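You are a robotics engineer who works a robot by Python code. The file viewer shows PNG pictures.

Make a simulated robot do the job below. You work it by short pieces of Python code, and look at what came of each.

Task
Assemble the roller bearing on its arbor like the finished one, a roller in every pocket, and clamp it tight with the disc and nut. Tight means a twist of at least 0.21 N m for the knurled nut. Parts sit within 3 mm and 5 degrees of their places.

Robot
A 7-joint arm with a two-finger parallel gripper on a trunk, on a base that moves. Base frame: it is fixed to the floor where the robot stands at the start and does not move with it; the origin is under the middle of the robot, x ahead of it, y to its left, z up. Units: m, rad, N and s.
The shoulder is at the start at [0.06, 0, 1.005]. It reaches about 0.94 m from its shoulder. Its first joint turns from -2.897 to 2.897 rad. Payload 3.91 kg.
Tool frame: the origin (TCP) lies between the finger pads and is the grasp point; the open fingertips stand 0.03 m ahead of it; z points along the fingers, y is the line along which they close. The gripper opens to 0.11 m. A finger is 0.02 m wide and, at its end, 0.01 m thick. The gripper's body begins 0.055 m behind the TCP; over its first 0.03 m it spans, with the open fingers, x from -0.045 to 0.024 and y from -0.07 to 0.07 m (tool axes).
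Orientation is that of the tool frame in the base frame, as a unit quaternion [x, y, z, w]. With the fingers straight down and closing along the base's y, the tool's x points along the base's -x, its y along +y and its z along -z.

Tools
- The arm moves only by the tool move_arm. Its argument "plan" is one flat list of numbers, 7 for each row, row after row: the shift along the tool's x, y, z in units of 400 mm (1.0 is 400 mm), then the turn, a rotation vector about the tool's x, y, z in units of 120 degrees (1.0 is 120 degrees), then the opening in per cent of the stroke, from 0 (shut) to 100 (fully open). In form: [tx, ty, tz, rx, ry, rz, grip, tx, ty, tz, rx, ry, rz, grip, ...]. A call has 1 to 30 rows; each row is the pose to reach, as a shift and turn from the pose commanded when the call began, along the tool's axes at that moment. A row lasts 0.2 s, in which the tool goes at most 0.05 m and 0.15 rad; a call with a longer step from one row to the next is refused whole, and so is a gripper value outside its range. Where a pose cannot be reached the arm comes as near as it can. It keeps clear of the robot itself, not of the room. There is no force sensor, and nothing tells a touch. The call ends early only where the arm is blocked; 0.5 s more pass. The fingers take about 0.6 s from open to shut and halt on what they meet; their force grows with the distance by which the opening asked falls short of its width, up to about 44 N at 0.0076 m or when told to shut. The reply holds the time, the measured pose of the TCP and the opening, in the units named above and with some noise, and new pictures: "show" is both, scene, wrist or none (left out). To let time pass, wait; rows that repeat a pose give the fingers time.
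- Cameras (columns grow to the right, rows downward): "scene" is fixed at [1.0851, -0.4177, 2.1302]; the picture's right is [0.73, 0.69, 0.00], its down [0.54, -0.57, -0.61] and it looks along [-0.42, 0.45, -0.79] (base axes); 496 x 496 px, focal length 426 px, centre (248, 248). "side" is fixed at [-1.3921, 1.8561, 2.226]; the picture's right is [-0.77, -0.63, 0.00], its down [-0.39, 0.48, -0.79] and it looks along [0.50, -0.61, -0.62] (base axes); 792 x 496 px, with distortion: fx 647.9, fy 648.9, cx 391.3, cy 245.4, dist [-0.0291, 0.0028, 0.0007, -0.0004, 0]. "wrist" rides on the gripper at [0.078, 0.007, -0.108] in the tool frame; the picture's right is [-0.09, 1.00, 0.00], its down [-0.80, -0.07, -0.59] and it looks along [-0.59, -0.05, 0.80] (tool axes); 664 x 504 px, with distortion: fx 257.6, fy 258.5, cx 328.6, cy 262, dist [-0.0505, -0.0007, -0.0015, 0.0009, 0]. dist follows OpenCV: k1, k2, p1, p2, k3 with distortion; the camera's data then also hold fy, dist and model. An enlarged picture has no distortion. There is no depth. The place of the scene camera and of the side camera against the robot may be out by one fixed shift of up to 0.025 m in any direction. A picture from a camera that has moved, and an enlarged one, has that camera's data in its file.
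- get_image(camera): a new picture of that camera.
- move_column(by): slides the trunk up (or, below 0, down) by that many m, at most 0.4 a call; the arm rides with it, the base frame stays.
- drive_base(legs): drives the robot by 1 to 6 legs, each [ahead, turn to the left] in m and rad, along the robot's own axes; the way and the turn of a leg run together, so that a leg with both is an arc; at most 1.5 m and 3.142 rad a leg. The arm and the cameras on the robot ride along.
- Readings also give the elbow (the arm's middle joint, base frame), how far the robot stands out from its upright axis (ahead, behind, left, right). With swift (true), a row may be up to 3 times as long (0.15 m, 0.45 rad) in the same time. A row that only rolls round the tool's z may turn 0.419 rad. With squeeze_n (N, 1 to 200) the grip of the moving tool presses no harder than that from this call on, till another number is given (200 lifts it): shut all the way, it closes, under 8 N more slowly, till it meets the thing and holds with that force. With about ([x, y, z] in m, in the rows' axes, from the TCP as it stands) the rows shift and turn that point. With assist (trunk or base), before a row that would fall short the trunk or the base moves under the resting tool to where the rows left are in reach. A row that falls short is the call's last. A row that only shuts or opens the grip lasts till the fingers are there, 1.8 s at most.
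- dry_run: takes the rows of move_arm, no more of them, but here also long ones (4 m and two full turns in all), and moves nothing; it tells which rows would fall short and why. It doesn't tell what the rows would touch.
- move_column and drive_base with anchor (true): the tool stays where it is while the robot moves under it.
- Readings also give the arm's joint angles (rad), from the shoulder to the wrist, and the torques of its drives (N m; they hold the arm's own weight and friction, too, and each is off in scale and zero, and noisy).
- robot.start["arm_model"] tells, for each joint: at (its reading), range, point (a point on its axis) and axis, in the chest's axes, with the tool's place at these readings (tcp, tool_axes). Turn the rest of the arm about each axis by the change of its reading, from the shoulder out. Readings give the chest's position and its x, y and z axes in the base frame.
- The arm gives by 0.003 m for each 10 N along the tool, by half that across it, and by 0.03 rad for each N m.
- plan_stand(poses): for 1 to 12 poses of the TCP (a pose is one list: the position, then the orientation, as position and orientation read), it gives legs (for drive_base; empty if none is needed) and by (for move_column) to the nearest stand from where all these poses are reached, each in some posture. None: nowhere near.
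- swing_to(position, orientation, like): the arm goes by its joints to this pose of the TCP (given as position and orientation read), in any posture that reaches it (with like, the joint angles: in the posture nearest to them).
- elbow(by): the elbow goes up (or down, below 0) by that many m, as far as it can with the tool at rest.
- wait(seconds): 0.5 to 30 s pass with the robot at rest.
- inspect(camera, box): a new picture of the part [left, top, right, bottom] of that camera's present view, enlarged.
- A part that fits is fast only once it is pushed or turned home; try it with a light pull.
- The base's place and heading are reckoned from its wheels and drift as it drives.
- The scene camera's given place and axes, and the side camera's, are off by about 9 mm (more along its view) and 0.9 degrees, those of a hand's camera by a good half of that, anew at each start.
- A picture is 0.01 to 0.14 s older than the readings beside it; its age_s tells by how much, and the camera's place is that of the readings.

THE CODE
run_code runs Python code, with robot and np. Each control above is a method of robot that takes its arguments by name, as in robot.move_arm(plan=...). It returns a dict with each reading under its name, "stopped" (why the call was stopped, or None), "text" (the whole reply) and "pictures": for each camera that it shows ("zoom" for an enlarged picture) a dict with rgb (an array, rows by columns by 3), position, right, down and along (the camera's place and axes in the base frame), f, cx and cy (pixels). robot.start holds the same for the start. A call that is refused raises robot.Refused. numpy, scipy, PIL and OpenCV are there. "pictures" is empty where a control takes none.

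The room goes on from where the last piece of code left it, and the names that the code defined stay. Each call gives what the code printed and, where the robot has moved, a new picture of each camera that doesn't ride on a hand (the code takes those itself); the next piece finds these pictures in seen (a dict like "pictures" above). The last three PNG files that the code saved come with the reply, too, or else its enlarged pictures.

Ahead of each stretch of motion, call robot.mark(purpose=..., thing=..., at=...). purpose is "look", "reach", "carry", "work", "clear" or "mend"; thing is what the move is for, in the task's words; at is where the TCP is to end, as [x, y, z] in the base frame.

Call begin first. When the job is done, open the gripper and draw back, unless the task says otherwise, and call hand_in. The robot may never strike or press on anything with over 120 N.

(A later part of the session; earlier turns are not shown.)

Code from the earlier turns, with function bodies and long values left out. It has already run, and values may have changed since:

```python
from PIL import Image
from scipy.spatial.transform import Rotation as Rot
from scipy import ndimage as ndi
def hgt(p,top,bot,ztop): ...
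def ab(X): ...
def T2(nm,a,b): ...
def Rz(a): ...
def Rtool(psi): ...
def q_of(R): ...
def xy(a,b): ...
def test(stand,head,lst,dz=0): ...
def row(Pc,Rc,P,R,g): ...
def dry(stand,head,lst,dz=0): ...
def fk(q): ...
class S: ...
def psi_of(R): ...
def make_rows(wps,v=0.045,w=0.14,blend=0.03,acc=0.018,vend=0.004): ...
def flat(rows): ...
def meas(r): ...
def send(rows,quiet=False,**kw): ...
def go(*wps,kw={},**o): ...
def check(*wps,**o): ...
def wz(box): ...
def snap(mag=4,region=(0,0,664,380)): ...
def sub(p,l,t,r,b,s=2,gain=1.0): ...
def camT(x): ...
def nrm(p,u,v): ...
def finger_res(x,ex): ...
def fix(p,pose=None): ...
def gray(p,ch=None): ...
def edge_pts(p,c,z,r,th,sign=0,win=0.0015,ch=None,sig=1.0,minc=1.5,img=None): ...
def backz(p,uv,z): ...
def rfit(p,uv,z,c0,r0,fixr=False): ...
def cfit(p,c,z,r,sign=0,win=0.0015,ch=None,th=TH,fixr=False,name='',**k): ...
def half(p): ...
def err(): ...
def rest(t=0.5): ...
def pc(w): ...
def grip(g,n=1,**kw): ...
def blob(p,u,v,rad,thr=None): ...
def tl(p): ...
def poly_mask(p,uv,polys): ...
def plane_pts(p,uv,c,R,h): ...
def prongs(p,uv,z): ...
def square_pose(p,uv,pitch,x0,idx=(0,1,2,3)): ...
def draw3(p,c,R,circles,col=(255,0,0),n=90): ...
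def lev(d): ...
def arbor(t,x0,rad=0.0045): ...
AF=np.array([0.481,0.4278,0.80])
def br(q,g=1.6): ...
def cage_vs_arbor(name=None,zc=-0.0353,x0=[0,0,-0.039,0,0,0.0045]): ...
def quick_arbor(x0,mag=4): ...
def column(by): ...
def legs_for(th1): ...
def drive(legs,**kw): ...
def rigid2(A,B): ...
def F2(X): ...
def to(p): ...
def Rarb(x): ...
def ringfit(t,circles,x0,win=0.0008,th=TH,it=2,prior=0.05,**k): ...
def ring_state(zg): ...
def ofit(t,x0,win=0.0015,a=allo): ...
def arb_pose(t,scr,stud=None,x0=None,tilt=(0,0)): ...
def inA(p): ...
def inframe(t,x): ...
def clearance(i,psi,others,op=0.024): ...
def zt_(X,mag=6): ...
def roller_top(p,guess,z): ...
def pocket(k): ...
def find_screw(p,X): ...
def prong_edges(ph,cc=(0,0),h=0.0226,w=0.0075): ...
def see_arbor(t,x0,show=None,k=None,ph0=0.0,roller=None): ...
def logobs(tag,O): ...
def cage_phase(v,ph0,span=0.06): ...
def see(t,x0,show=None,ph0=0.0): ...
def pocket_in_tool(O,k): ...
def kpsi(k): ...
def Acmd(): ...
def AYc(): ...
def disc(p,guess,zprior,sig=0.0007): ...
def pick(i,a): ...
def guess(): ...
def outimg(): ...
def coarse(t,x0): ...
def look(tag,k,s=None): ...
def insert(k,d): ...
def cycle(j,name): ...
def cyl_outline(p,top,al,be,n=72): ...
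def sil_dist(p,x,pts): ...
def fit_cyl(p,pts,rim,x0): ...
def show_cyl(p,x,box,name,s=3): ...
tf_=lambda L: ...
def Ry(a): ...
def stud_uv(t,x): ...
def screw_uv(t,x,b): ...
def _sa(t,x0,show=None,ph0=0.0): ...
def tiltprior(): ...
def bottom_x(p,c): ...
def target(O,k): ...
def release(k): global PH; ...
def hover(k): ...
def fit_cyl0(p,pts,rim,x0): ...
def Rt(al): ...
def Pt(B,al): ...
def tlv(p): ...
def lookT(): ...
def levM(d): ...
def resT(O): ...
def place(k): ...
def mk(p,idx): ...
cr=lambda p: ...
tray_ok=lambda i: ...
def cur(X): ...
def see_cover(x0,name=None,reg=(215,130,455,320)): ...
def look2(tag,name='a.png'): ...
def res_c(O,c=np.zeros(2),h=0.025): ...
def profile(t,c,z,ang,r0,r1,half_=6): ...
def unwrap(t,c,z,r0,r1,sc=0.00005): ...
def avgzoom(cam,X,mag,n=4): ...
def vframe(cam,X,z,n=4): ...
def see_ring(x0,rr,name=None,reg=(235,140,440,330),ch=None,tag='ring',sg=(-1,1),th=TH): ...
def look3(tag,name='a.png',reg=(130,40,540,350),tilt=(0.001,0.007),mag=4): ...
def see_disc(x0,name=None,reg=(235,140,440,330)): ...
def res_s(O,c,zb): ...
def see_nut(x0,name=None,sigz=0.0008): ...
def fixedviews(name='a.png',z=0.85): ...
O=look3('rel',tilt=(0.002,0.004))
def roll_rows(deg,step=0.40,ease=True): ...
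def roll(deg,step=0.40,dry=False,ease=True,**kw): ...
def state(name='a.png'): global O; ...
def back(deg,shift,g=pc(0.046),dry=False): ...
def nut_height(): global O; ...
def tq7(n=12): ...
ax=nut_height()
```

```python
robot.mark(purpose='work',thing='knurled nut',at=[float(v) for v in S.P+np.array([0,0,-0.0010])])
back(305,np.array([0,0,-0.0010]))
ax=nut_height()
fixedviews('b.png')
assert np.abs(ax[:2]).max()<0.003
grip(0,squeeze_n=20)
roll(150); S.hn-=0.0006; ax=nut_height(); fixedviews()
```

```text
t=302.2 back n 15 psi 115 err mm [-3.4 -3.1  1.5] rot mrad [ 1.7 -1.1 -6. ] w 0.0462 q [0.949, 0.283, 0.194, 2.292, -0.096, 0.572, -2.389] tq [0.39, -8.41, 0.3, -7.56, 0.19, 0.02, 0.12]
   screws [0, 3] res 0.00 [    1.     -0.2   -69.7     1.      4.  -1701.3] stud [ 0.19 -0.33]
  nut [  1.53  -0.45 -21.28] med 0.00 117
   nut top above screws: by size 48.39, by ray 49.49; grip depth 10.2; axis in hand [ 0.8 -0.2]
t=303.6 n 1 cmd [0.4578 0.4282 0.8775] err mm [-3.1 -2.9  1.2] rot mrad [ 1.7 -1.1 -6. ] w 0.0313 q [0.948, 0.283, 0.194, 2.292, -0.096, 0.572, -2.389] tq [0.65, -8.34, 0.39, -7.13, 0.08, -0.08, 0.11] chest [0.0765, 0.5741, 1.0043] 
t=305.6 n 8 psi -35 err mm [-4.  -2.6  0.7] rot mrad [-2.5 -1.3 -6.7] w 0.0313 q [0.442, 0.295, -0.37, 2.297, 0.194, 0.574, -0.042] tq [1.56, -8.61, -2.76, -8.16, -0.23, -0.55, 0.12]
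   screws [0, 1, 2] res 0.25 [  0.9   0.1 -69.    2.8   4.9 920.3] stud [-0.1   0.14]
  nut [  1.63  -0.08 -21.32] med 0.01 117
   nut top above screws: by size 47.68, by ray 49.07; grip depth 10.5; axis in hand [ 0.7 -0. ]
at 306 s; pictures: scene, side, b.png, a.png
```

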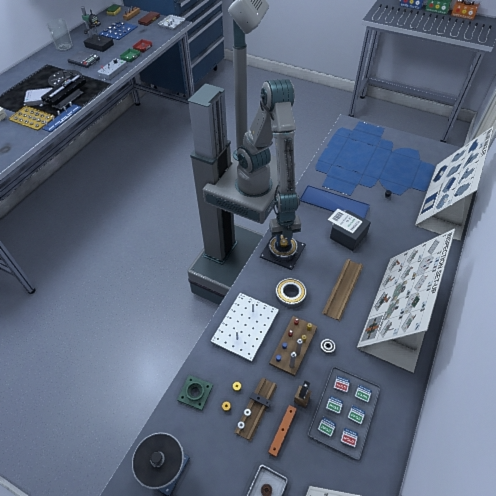

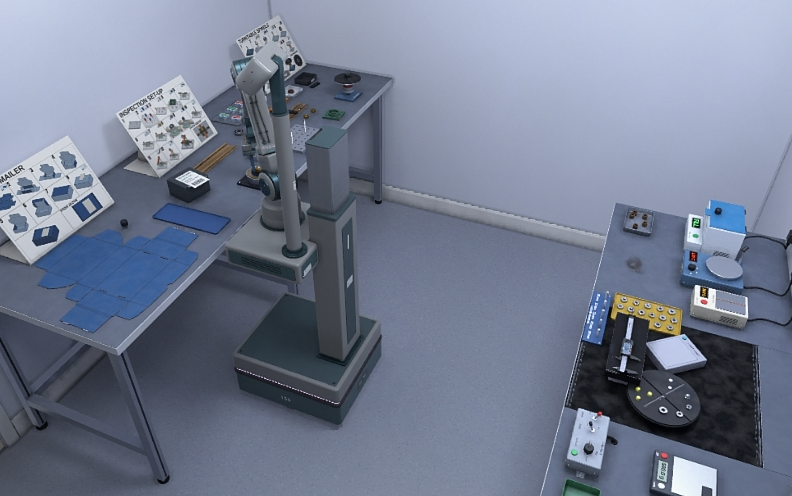

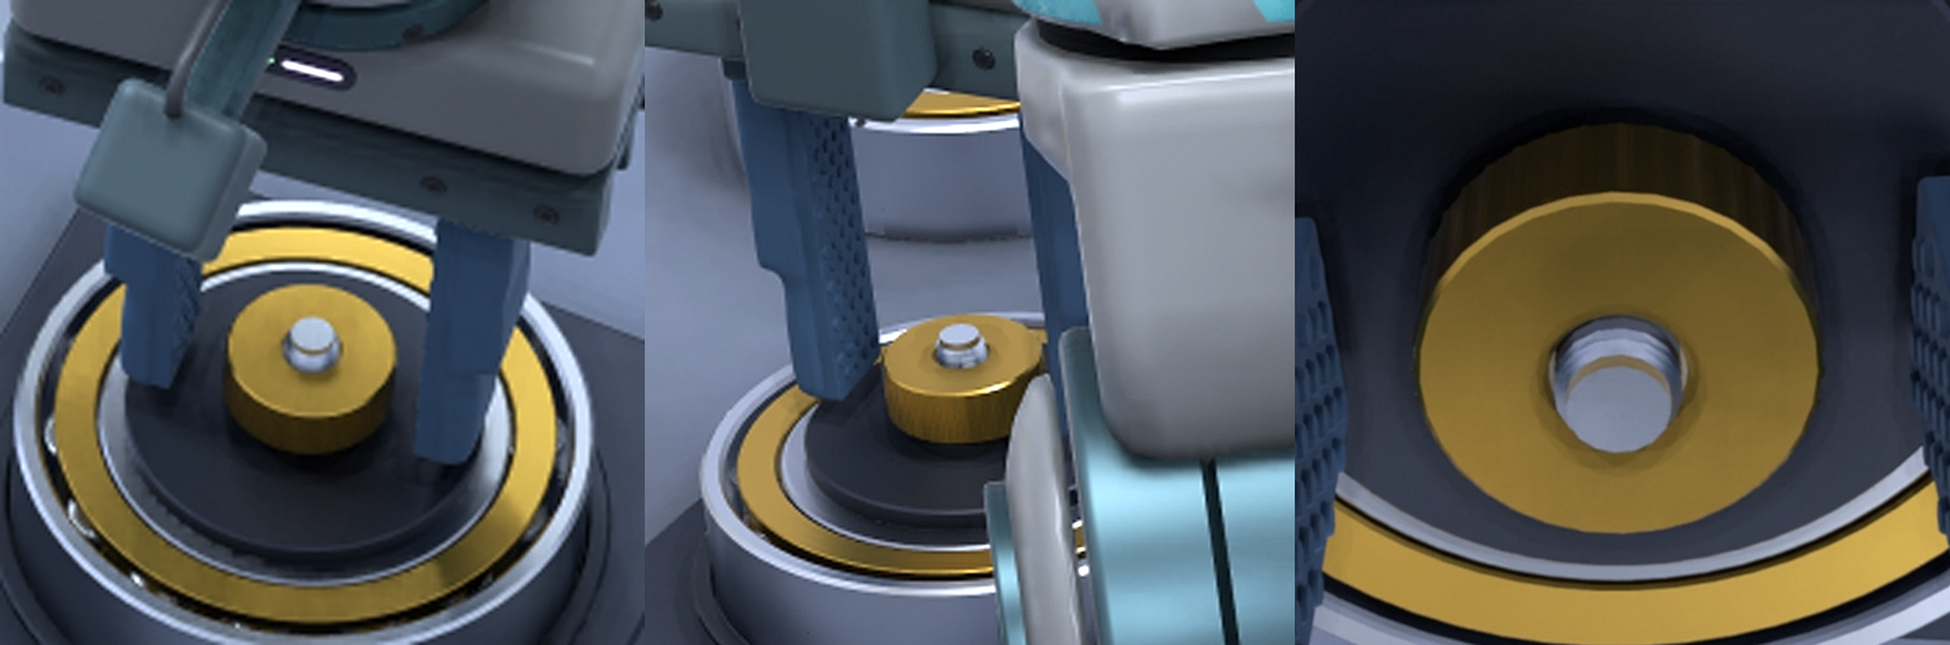

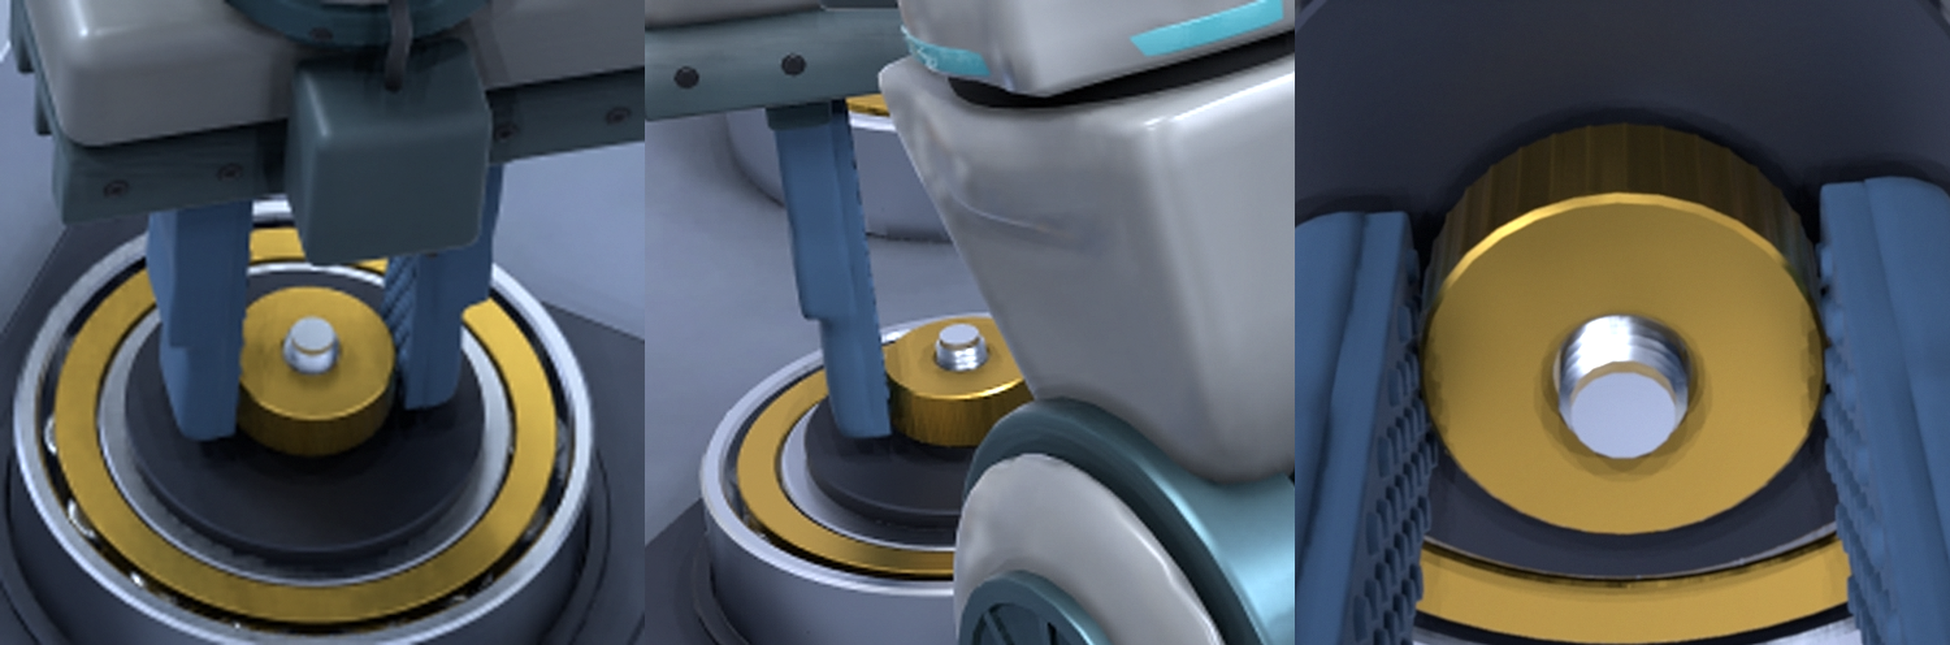

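```python
for d in (78,77):
    r=roll(d); S.hn-=d/360*0.0015; ax=nut_height()
    if abs(r['joint torques'][6]-0.11)>0.14: break
fixedviews()
```

```text
t=307.0 n 5 psi -113 err mm [-3.6 -2.6  1.5] rot mrad [-2.2 -3.9 -1.7] w 0.0313 q [0.173, 0.346, -0.679, 2.295, 0.386, 0.604, 1.126] tq [0.55, -7.48, -2.56, -7.91, 0.39, 0.01, 0.33]
   screws [1, 2, 3] res 0.36 [   0.2   -0.1  -68.7   -3.5    4.3 2275.4] stud [0.17 0.34]
  nut [  0.66  -0.07 -21.03] med 0.02 117
   nut top above screws: by size 47.64, by ray 48.57; grip depth 10.3; axis in hand [0.  0.1]
at 307 s; pictures: scene, side, a.png
```

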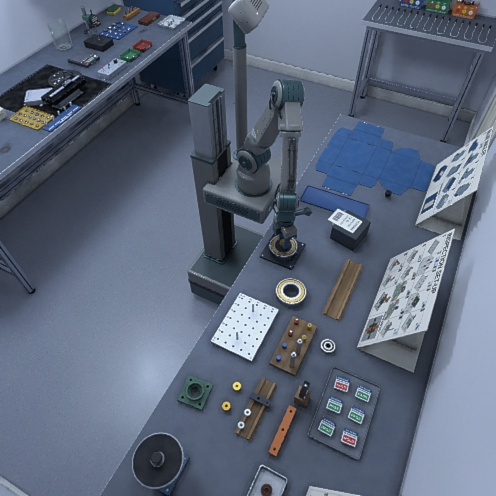

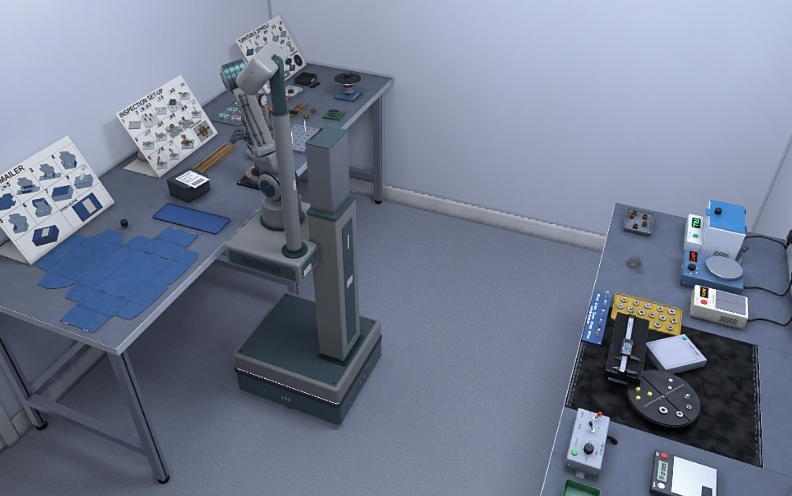

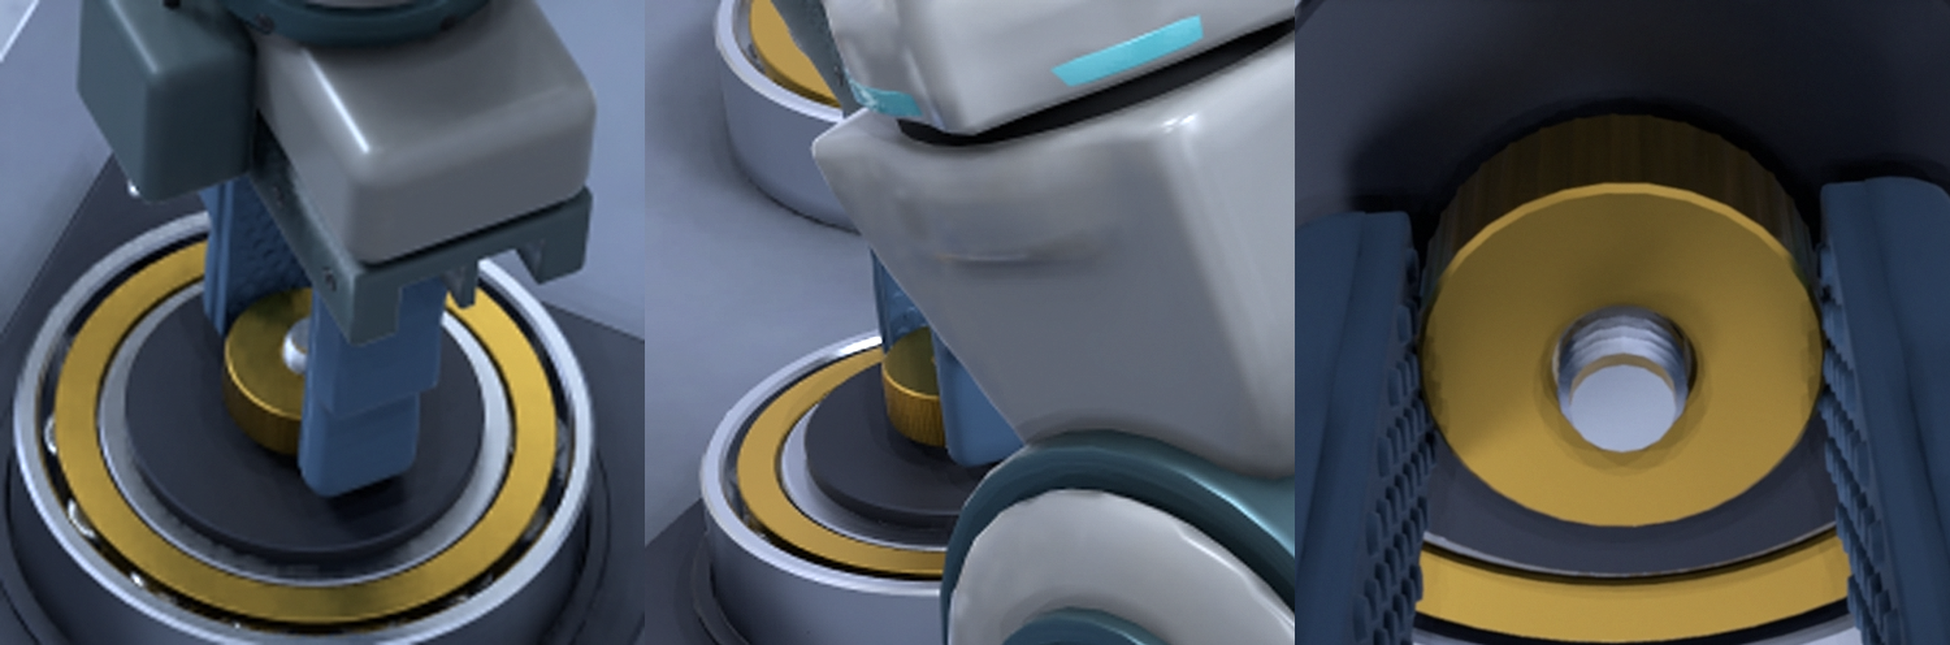

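```python
w0=zt_([0,0,-0.026])
r=roll(12,squeeze_n=32,step=0.12)
ax=nut_height()
w1=zt_([0,0,-0.026])
Image.fromarray(np.hstack([br(w0,1.5)['rgb'],br(w1,1.5)['rgb']])).save('a.png')
```

```text
t=307.9 n 3 psi -125 err mm [-3.5 -2.4  1.6] rot mrad [0.9 2.7 3.2] w 0.0309 q [0.131, 0.361, -0.728, 2.292, 0.417, 0.618, 1.302] tq [0.02, -8.75, -2.41, -10.7, 0.85, -0.59, 0.32]
   screws [1, 2, 3] res 0.22 [   0.3    0.1  -68.6    1.     3.7 2477.6] stud [0.23 0.28]
  nut [  0.92  -0.07 -21.36] med 0.03 117
   nut top above screws: by size 47.29, by ray 48.51; grip depth 10.3; axis in hand [0.1 0.1]
at 308 s; pictures: scene, side, a.png
```

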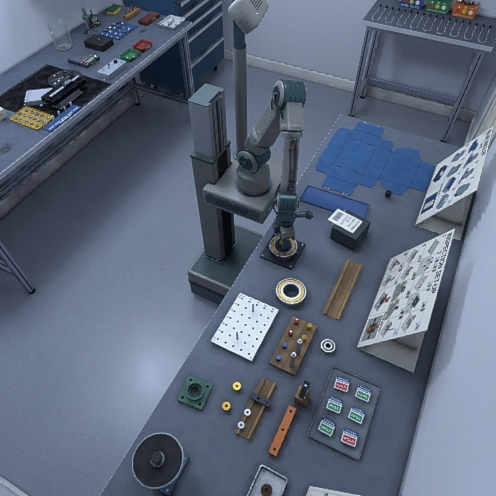

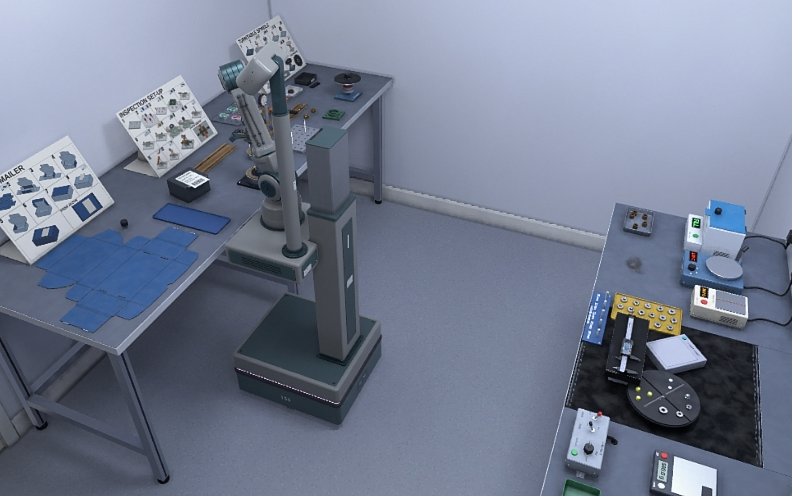

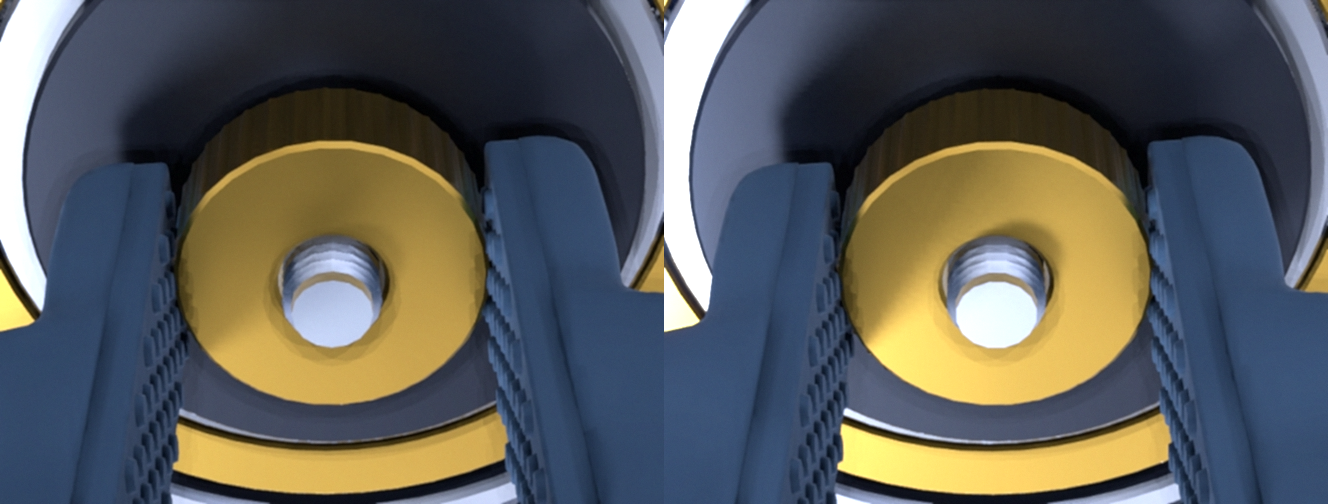

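```python
w0=zt_([0,0,-0.026])
r=roll(18,step=0.14)
ax=nut_height()
w1=zt_([0,0,-0.026])
Image.fromarray(np.hstack([br(w0,1.5)['rgb'],br(w1,1.5)['rgb']])).save('a.png')
```

```text
t=309.1 n 4 psi -143 err mm [-2.7 -3.9  1.8] rot mrad [ 1.3 -3.8  1.5] w 0.0313 q [0.066, 0.38, -0.806, 2.293, 0.475, 0.632, 1.566] tq [1.47, -8.45, -3.76, -9.53, 0.35, -1.01, 0.34]
   screws [2, 3] res 0.00 [   1.1   -0.1  -69.8    1.     4.  2796.8] stud [0.34 0.03]
  nut [  1.45  -0.11 -22.08] med 0.03 117
   nut top above screws: by size 47.69, by ray 48.57; grip depth 9.2; axis in hand [ 0.9 -0.1]
at 309 s; pictures: scene, side, a.png
```

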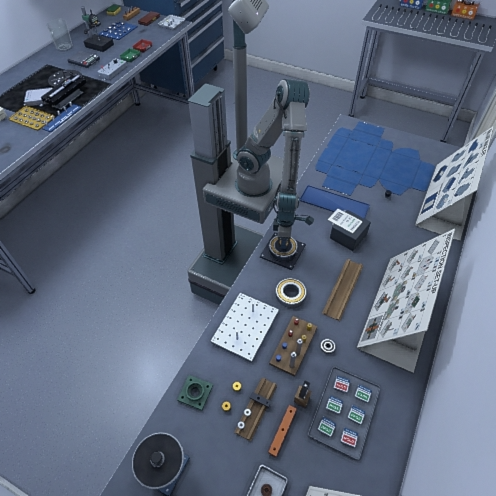

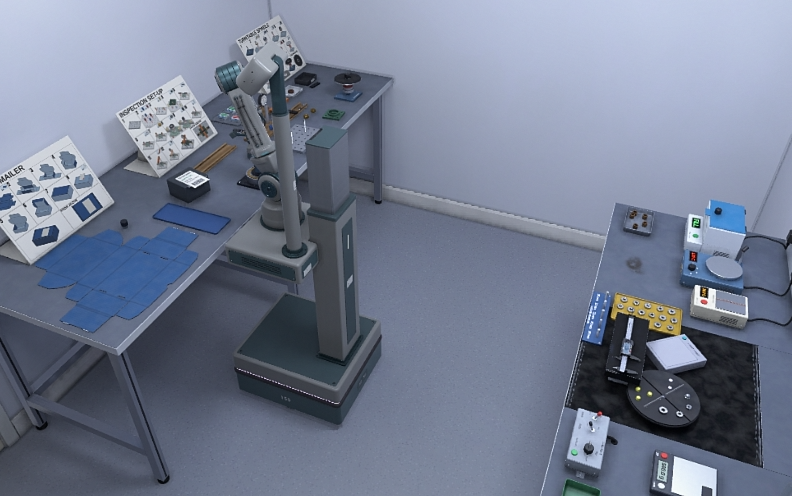

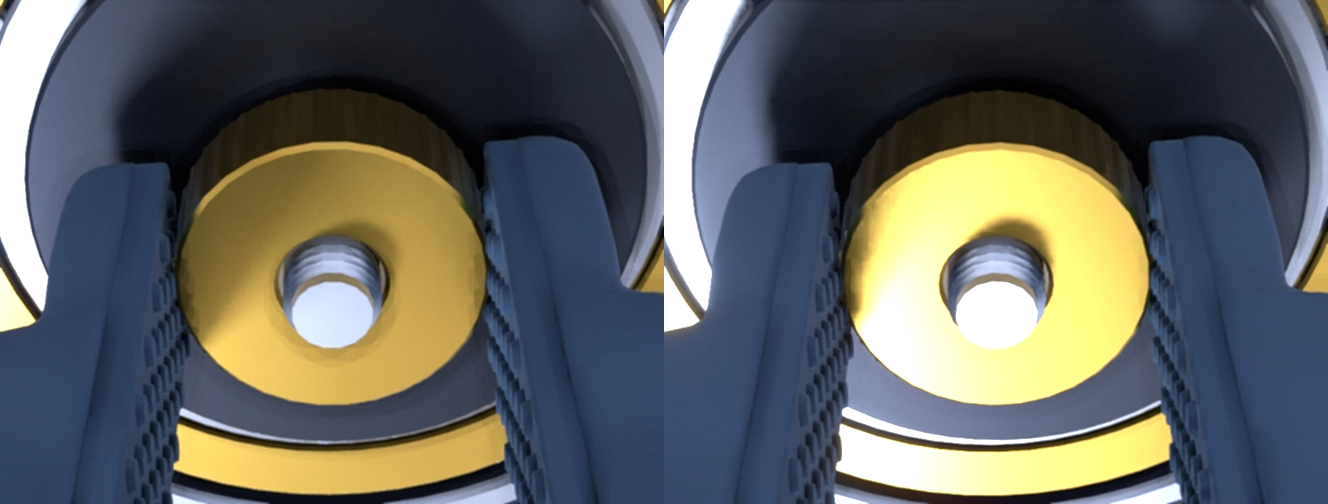

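```python
def band(w): 
    a=w['rgb'][70:230,170:500].astype(float); return np.clip(a*3.2,0,255).astype(np.uint8)
Image.fromarray(np.vstack([band(w0),band(w1)])).resize((330*4,320*4),Image.LANCZOS).save('a.png')
```

```text
at 309 s; pictures: a.png
```

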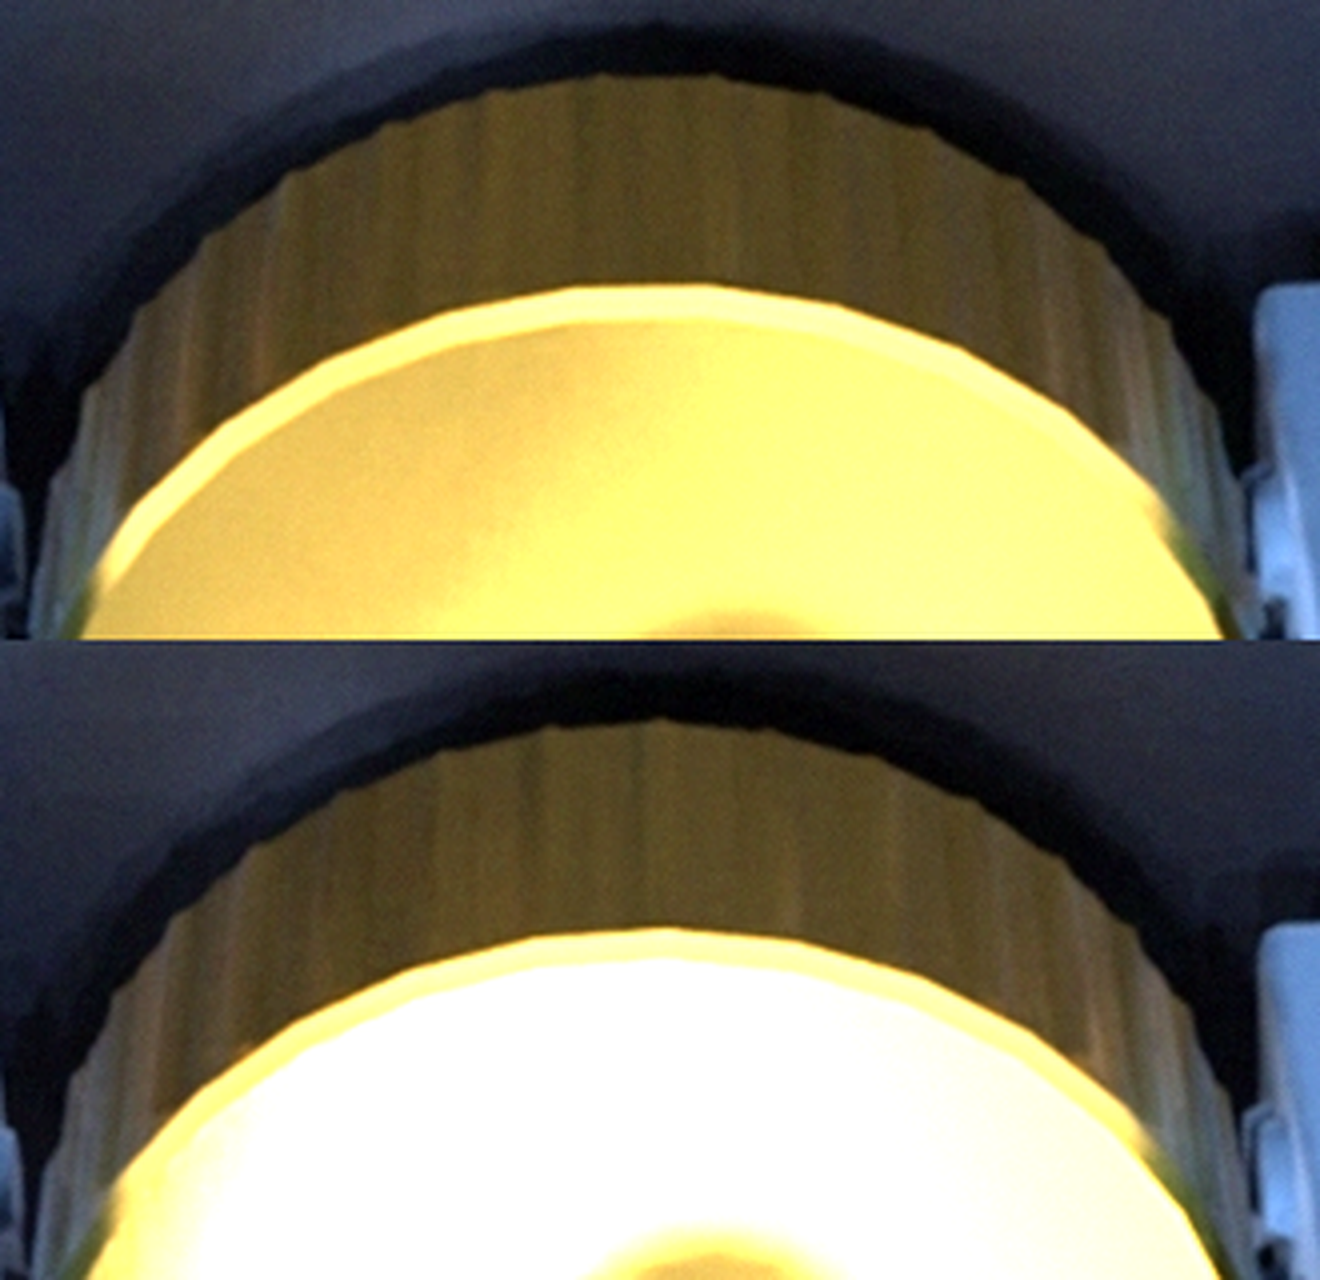

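```python
def facet(p,x0,Ns=(24,28,30,32,36,40,48),show=False):
    G=ndi.gaussian_filter(gray(p,'brass'),0.8); x=np.array(x0,float)
    out={}
    for nm,an in (('A',np.arange(-55,55.1,0.5)),('B',np.arange(135,225.1,0.5))):
        uv=edge_pts(p,x[:2],x[2]-0.0007,0.016,np.radians(an),-1,0.0008,img=G).reshape(-1,2)
        Q=backz(p,uv,x[2]-0.0007)[:,:2]-x[:2]; a=np.arctan2(Q[:,1],Q[:,0]); r=np.linalg.norm(Q,axis=1)*1e3
        res=[]
        for N in Ns:
            A=np.c_[np.ones_like(a),np.cos(a),np.sin(a),np.cos(2*a),np.sin(2*a),np.cos(N*a),np.sin(N*a)]
            c=np.linalg.lstsq(A,r,rcond=None)[0]; res.append((N,round(float(np.hypot(c[5],c[6])),3),round(float(np.degrees(np.arctan2(c[6],c[5]))/N),2)))
        print(nm,len(a),res); out[nm]=res
    return out
xa=np.array([0.92,-0.07,-21.36])*1e-3; xb=np.array([1.45,-0.11,-22.08])*1e-3
facet(w0,xa); facet(w1,xb);
```

```text
A 221 [(24, 0.004, 3.87), (28, 0.003, -5.18), (30, 0.013, 3.13), (32, 0.027, 2.78), (36, 0.001, 1.0), (40, 0.003, 3.45), (48, 0.002, -3.58)]
B 181 [(24, 0.002, -5.95), (28, 0.005, 4.43), (30, 0.02, 3.1), (32, 0.027, 2.77), (36, 0.003, -0.14), (40, 0.003, 0.71), (48, 0.001, 0.43)]
A 221 [(24, 0.001, 3.79), (28, 0.005, 1.2), (30, 0.008, -5.62), (32, 0.024, -5.03), (36, 0.004, 2.95), (40, 0.004, -2.54), (48, 0.0, 0.59)]
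B 181 [(24, 0.005, 5.79), (28, 0.004, 5.96), (30, 0.022, -5.41), (32, 0.033, -5.06), (36, 0.006, -4.2), (40, 0.002, 1.02), (48, 0.002, 0.85)]
at 309 s; pictures: none, as the robot has not moved
```

```python
def ribs(p,x0,Ns=(30,32,36,40,48)):
    G=ndi.gaussian_filter(gray(p,'brass'),0.8); x=np.array(x0,float); zb=x[2]-0.0115
    uv=edge_pts(p,x[:2],zb,0.016,np.radians(np.arange(135,225.1,0.4)),-1,0.0012,img=G).reshape(-1,2)
    Q=backz(p,uv,zb)[:,:2]-x[:2]; a=np.arctan2(Q[:,1],Q[:,0]); r=np.linalg.norm(Q,axis=1)*1e3; res=[]
    for N in Ns:
        A=np.c_[np.ones_like(a),np.cos(a),np.sin(a),np.cos(2*a),np.sin(2*a),np.cos(N*a),np.sin(N*a)]
        c=np.linalg.lstsq(A,r,rcond=None)[0]; res.append((N,round(float(np.hypot(c[5],c[6])),3),round(float(np.degrees(np.arctan2(c[6],c[5]))/N),2)))
    print('ribs',len(a),'r %.2f'%np.median(r),res)
ribs(w0,xa); ribs(w1,xb)
robot.mark(purpose='work',thing='knurled nut',at=[float(v) for v in S.P])
yaw0=O['x'][5]
r=roll(24,step=0.10,squeeze_n=200)
ax=nut_height(); w2=S.t; xc=see_nut([O['x'][0]+0.0004,O['x'][1],O['x'][2]+S.hn-0.001],sigz=0.002); w2=S.t
print('hand turned',np.degrees(O['x'][5]-yaw0)); facet(w2,xc,Ns=(32,)); ribs(w2,xc)
Image.fromarray(np.vstack([band(w1),band(w2)])).resize((330*4,320*4),Image.LANCZOS).save('a.png')
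```

```text
ribs 226 r 16.15 [(30, 0.009, 3.98), (32, 0.02, 2.27), (36, 0.037, -0.1), (40, 0.011, 3.86), (48, 0.006, -1.34)]
ribs 226 r 16.10 [(30, 0.01, -2.15), (32, 0.022, -4.2), (36, 0.049, 4.75), (40, 0.01, -0.48), (48, 0.003, -1.8)]
t=310.5 n 6 psi -167 err mm [-2.6 -4.2  1.8] rot mrad [ 0.5 -4.   5.7] w 0.0311 q [-0.016, 0.415, -0.908, 2.293, 0.555, 0.656, 1.901] tq [2.38, -7.82, -4.66, -6.04, 0.01, -0.17, 0.39]
   screws [0, 2, 3] res 0.20 [   1.2    0.   -69.5    2.3    1.4 3208.2] stud [nan nan]
  nut [  3.52  -0.13 -24.44] med 0.01 117
   nut top above screws: by size 45.08, by ray 49.03; grip depth 9.9; axis in hand [ 0.9 -0.1]
  nut [  3.71  -0.15 -24.76] med 0.00 117
hand turned 23.5725951134977
A 221 [(32, 0.026, 2.04)]
B 181 [(32, 0.026, 2.41)]
ribs 226 r 16.95 [(30, 0.013, 3.5), (32, 0.013, 5.44), (36, 0.03, 1.64), (40, 0.016, 3.29), (48, 0.019, 3.08)]
at 311 s; pictures: scene, side, a.png
```

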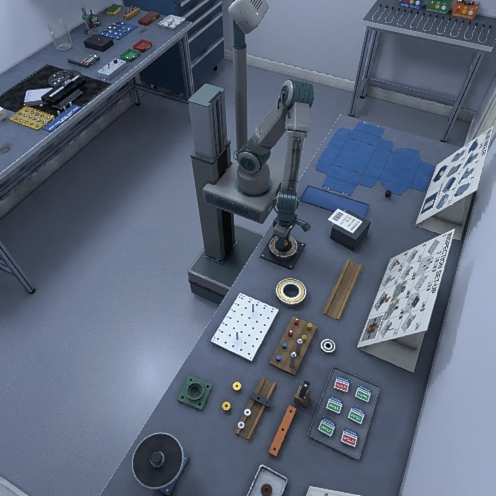

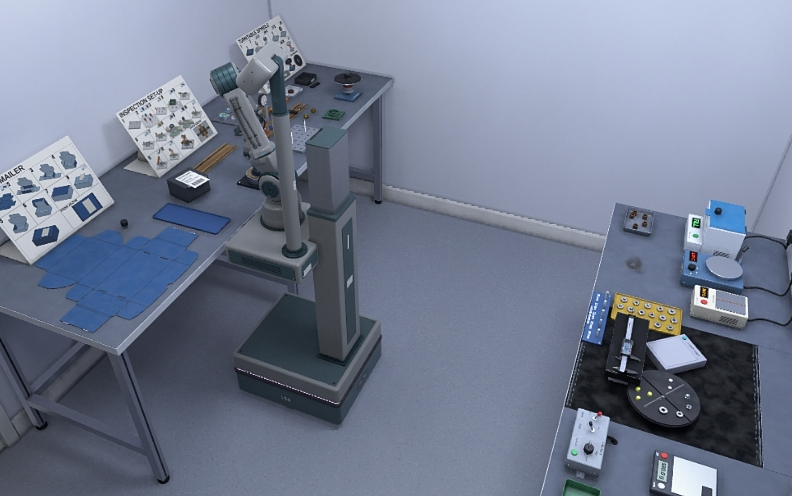

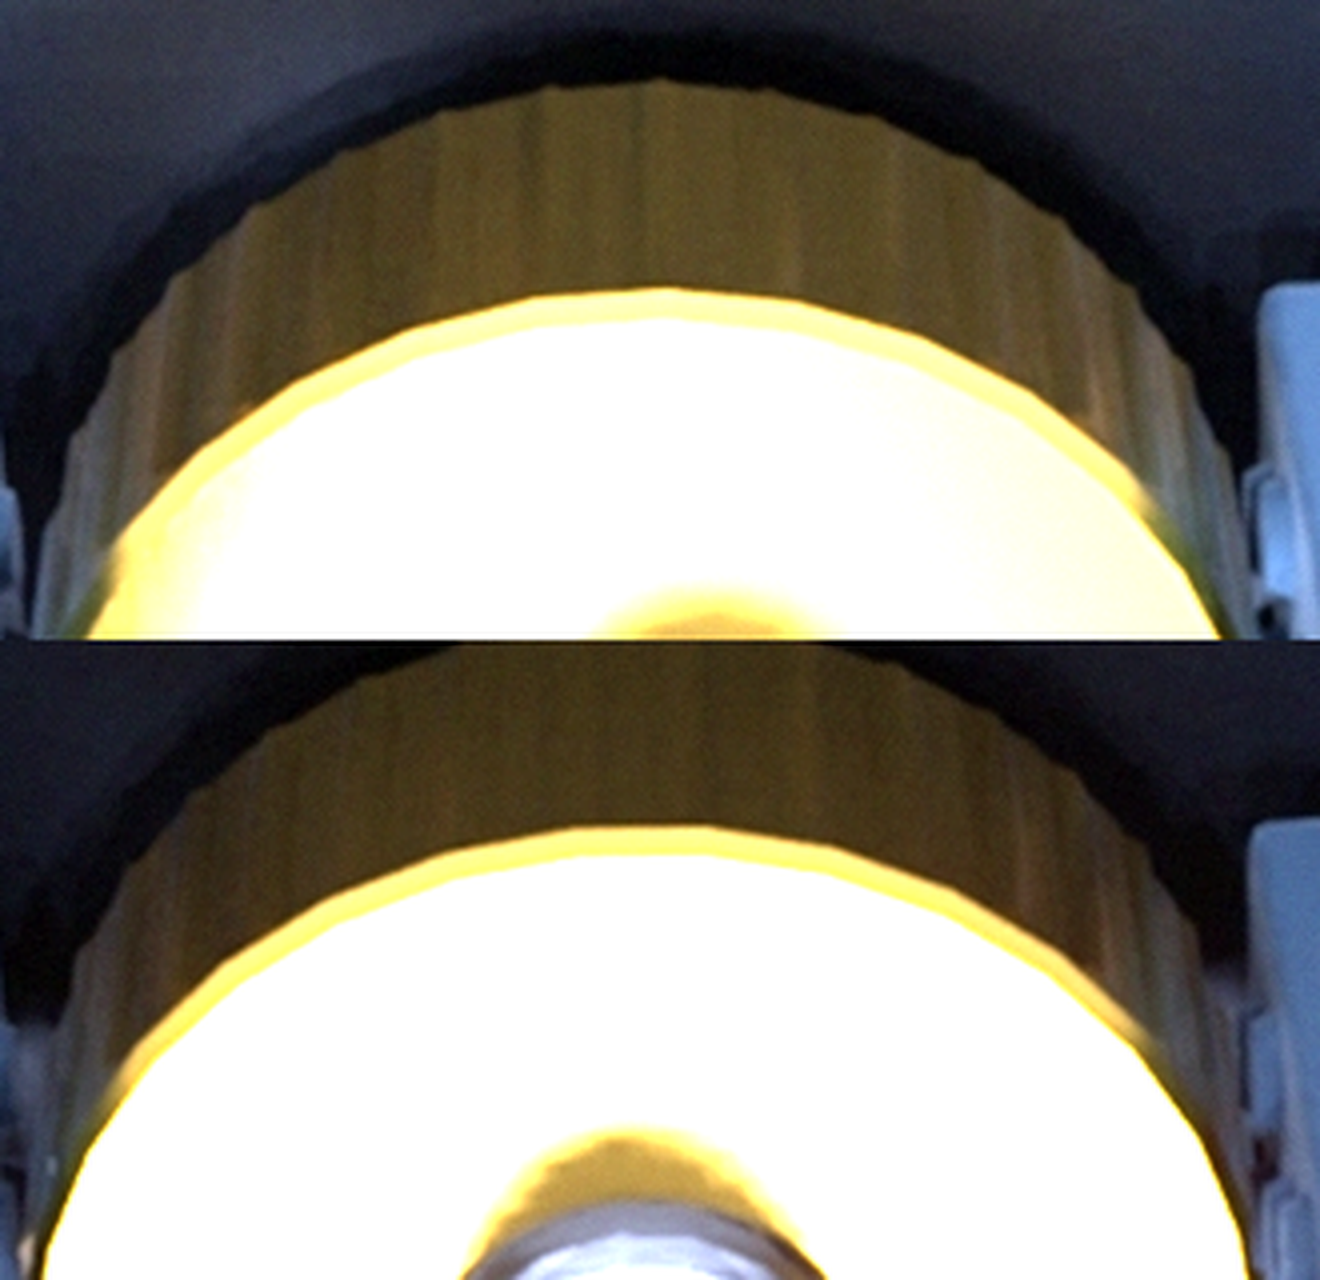

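```python
w3=zt_([0,0,-0.026])
for p in (w1,w3):
    facet(p,xb+[-0.0003,0,0.0004] if p is w3 else xb,Ns=(32,)); ribs(p,xb+[-0.0003,0,0.0004] if p is w3 else xb,Ns=(36,))
r=rest(0.5); p_,R_=meas(r); print(r['joint torques'],np.round(Rot.from_matrix(R_@S.R.T).as_rotvec()*1e3,1),r['width'])
Image.fromarray(np.vstack([band(w1),band(w3)])).resize((330*4,320*4),Image.LANCZOS).save('a.png')
```

```text
A 221 [(32, 0.024, -5.03)]
B 181 [(32, 0.033, -5.06)]
ribs 226 r 16.10 [(36, 0.049, 4.75)]
A 221 [(32, 0.022, 2.41)]
B 181 [(32, 0.02, 3.66)]
ribs 226 r 16.00 [(36, 0.051, 1.72)]
[2.26, -7.2, -4.13, -6.54, -0.16, 0.15, 0.16] [ 2.7 -5.7  1.7] 0.0311
at 311 s; pictures: scene, side, a.png
```

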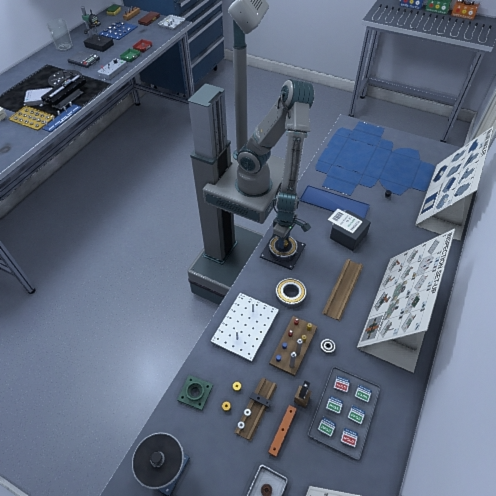

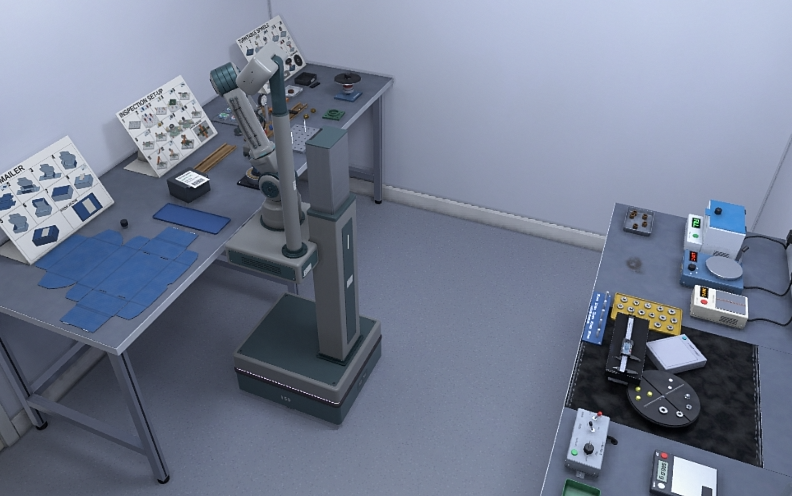

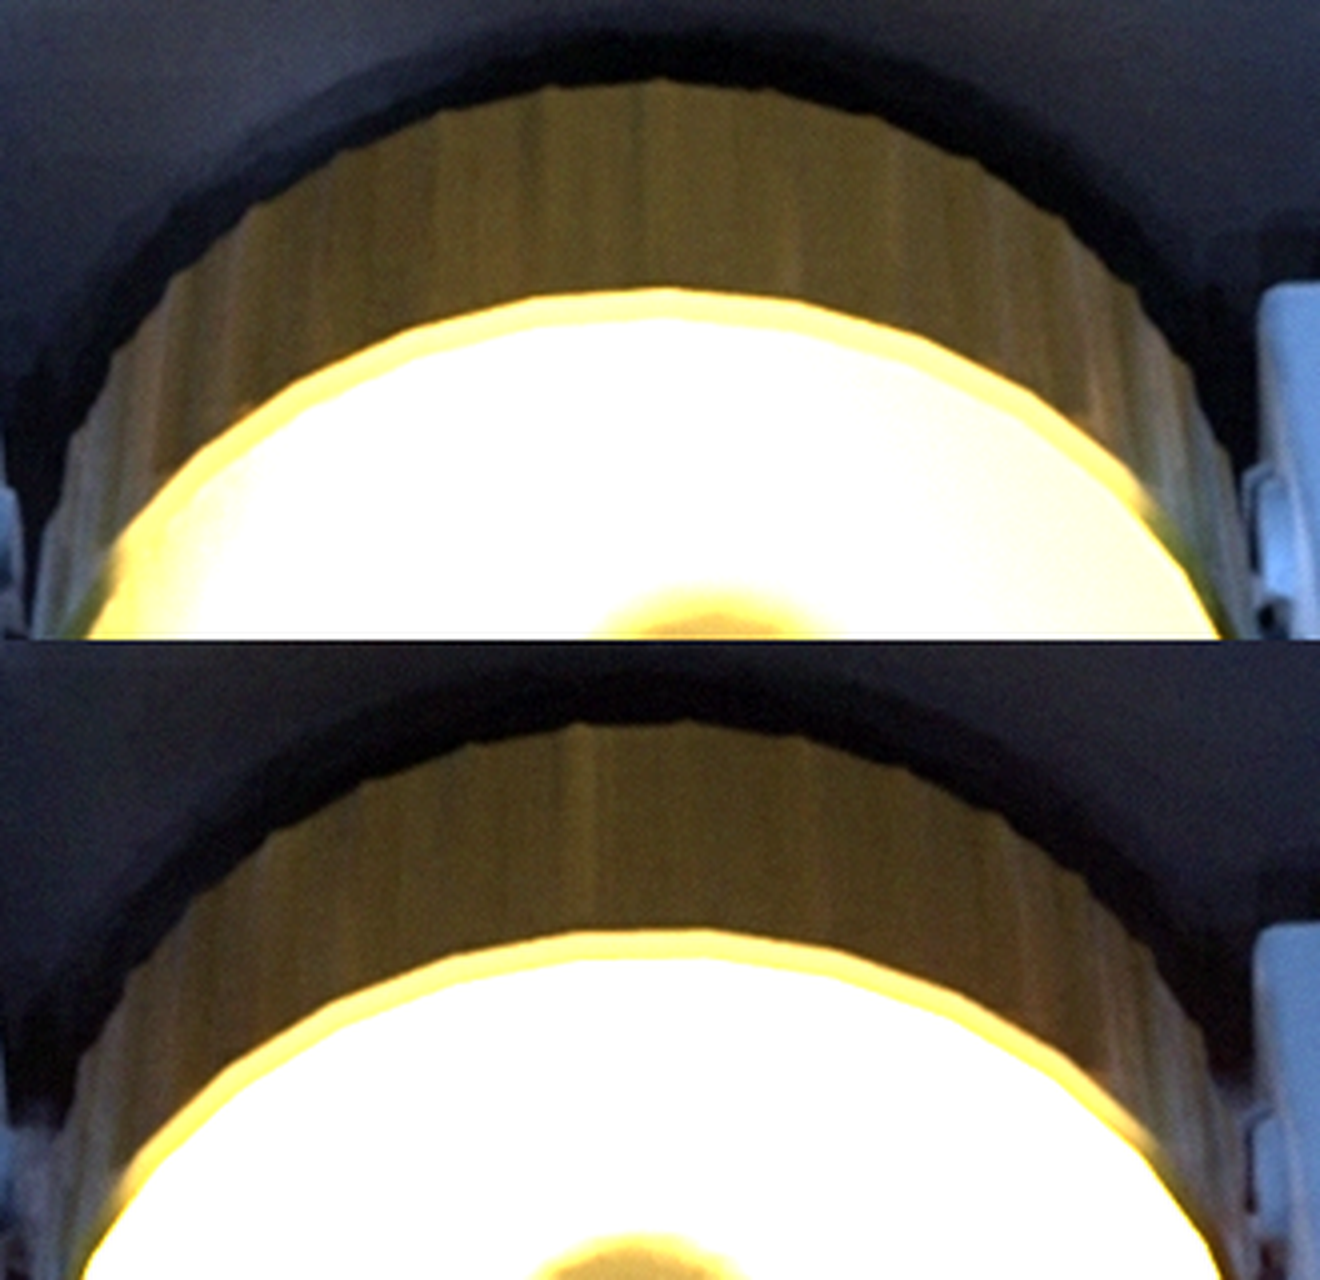

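```python
P1=S.P+np.array([0,0,0.125])
robot.mark(purpose='clear',thing='knurled nut',at=[float(v) for v in P1])
zs=[0.008,0.030,0.062,0.094,0.116,0.125]
rows=[(S.P.copy(),S.R.copy(),pc(0.046))]+[(S.P+np.array([0,0,z]),S.R.copy(),g) for z,g in zip(zs,[50,65,80,95,100,100])]
print(robot.dry_run(plan=flat(rows))['text'][:300])
send(rows)
pn=avgzoom('scene',[AF[0],AF[1],0.84],22,3); pn2=avgzoom('side',[AF[0],AF[1],0.84],30,3)
Image.fromarray(np.hstack([br(pn,1.4)['rgb'],br(pn2,1.4)['rgb'][:496,150:650]])).resize((1992,992),Image.LANCZOS).save('a.png')
w=robot.get_image(camera='wrist')['pictures']['wrist']; Image.fromarray(w['rgb']).save('b.png')
Image.fromarray(br(zt_([0,0,-0.160],mag=4),1.3)['rgb']).resize((1328,1008),Image.LANCZOS).save('c.png')
```

```text
every row is in reach
t=313.1 n 7 cmd [0.4578 0.4282 1.0025] err mm [-4.2 -3.8  1.4] rot mrad [-3.5 -4.4 -8.4] w 0.1101 q [-0.408, 0.124, -1.257, 2.149, 0.145, 0.953, 2.286] tq [0.42, -3.22, -1.62, -9.36, 0.11, 0.2, 0.09] chest [0.0766, 0.5742, 1.0037]
at 313 s; pictures: scene, side, a.png, b.png, c.png
```

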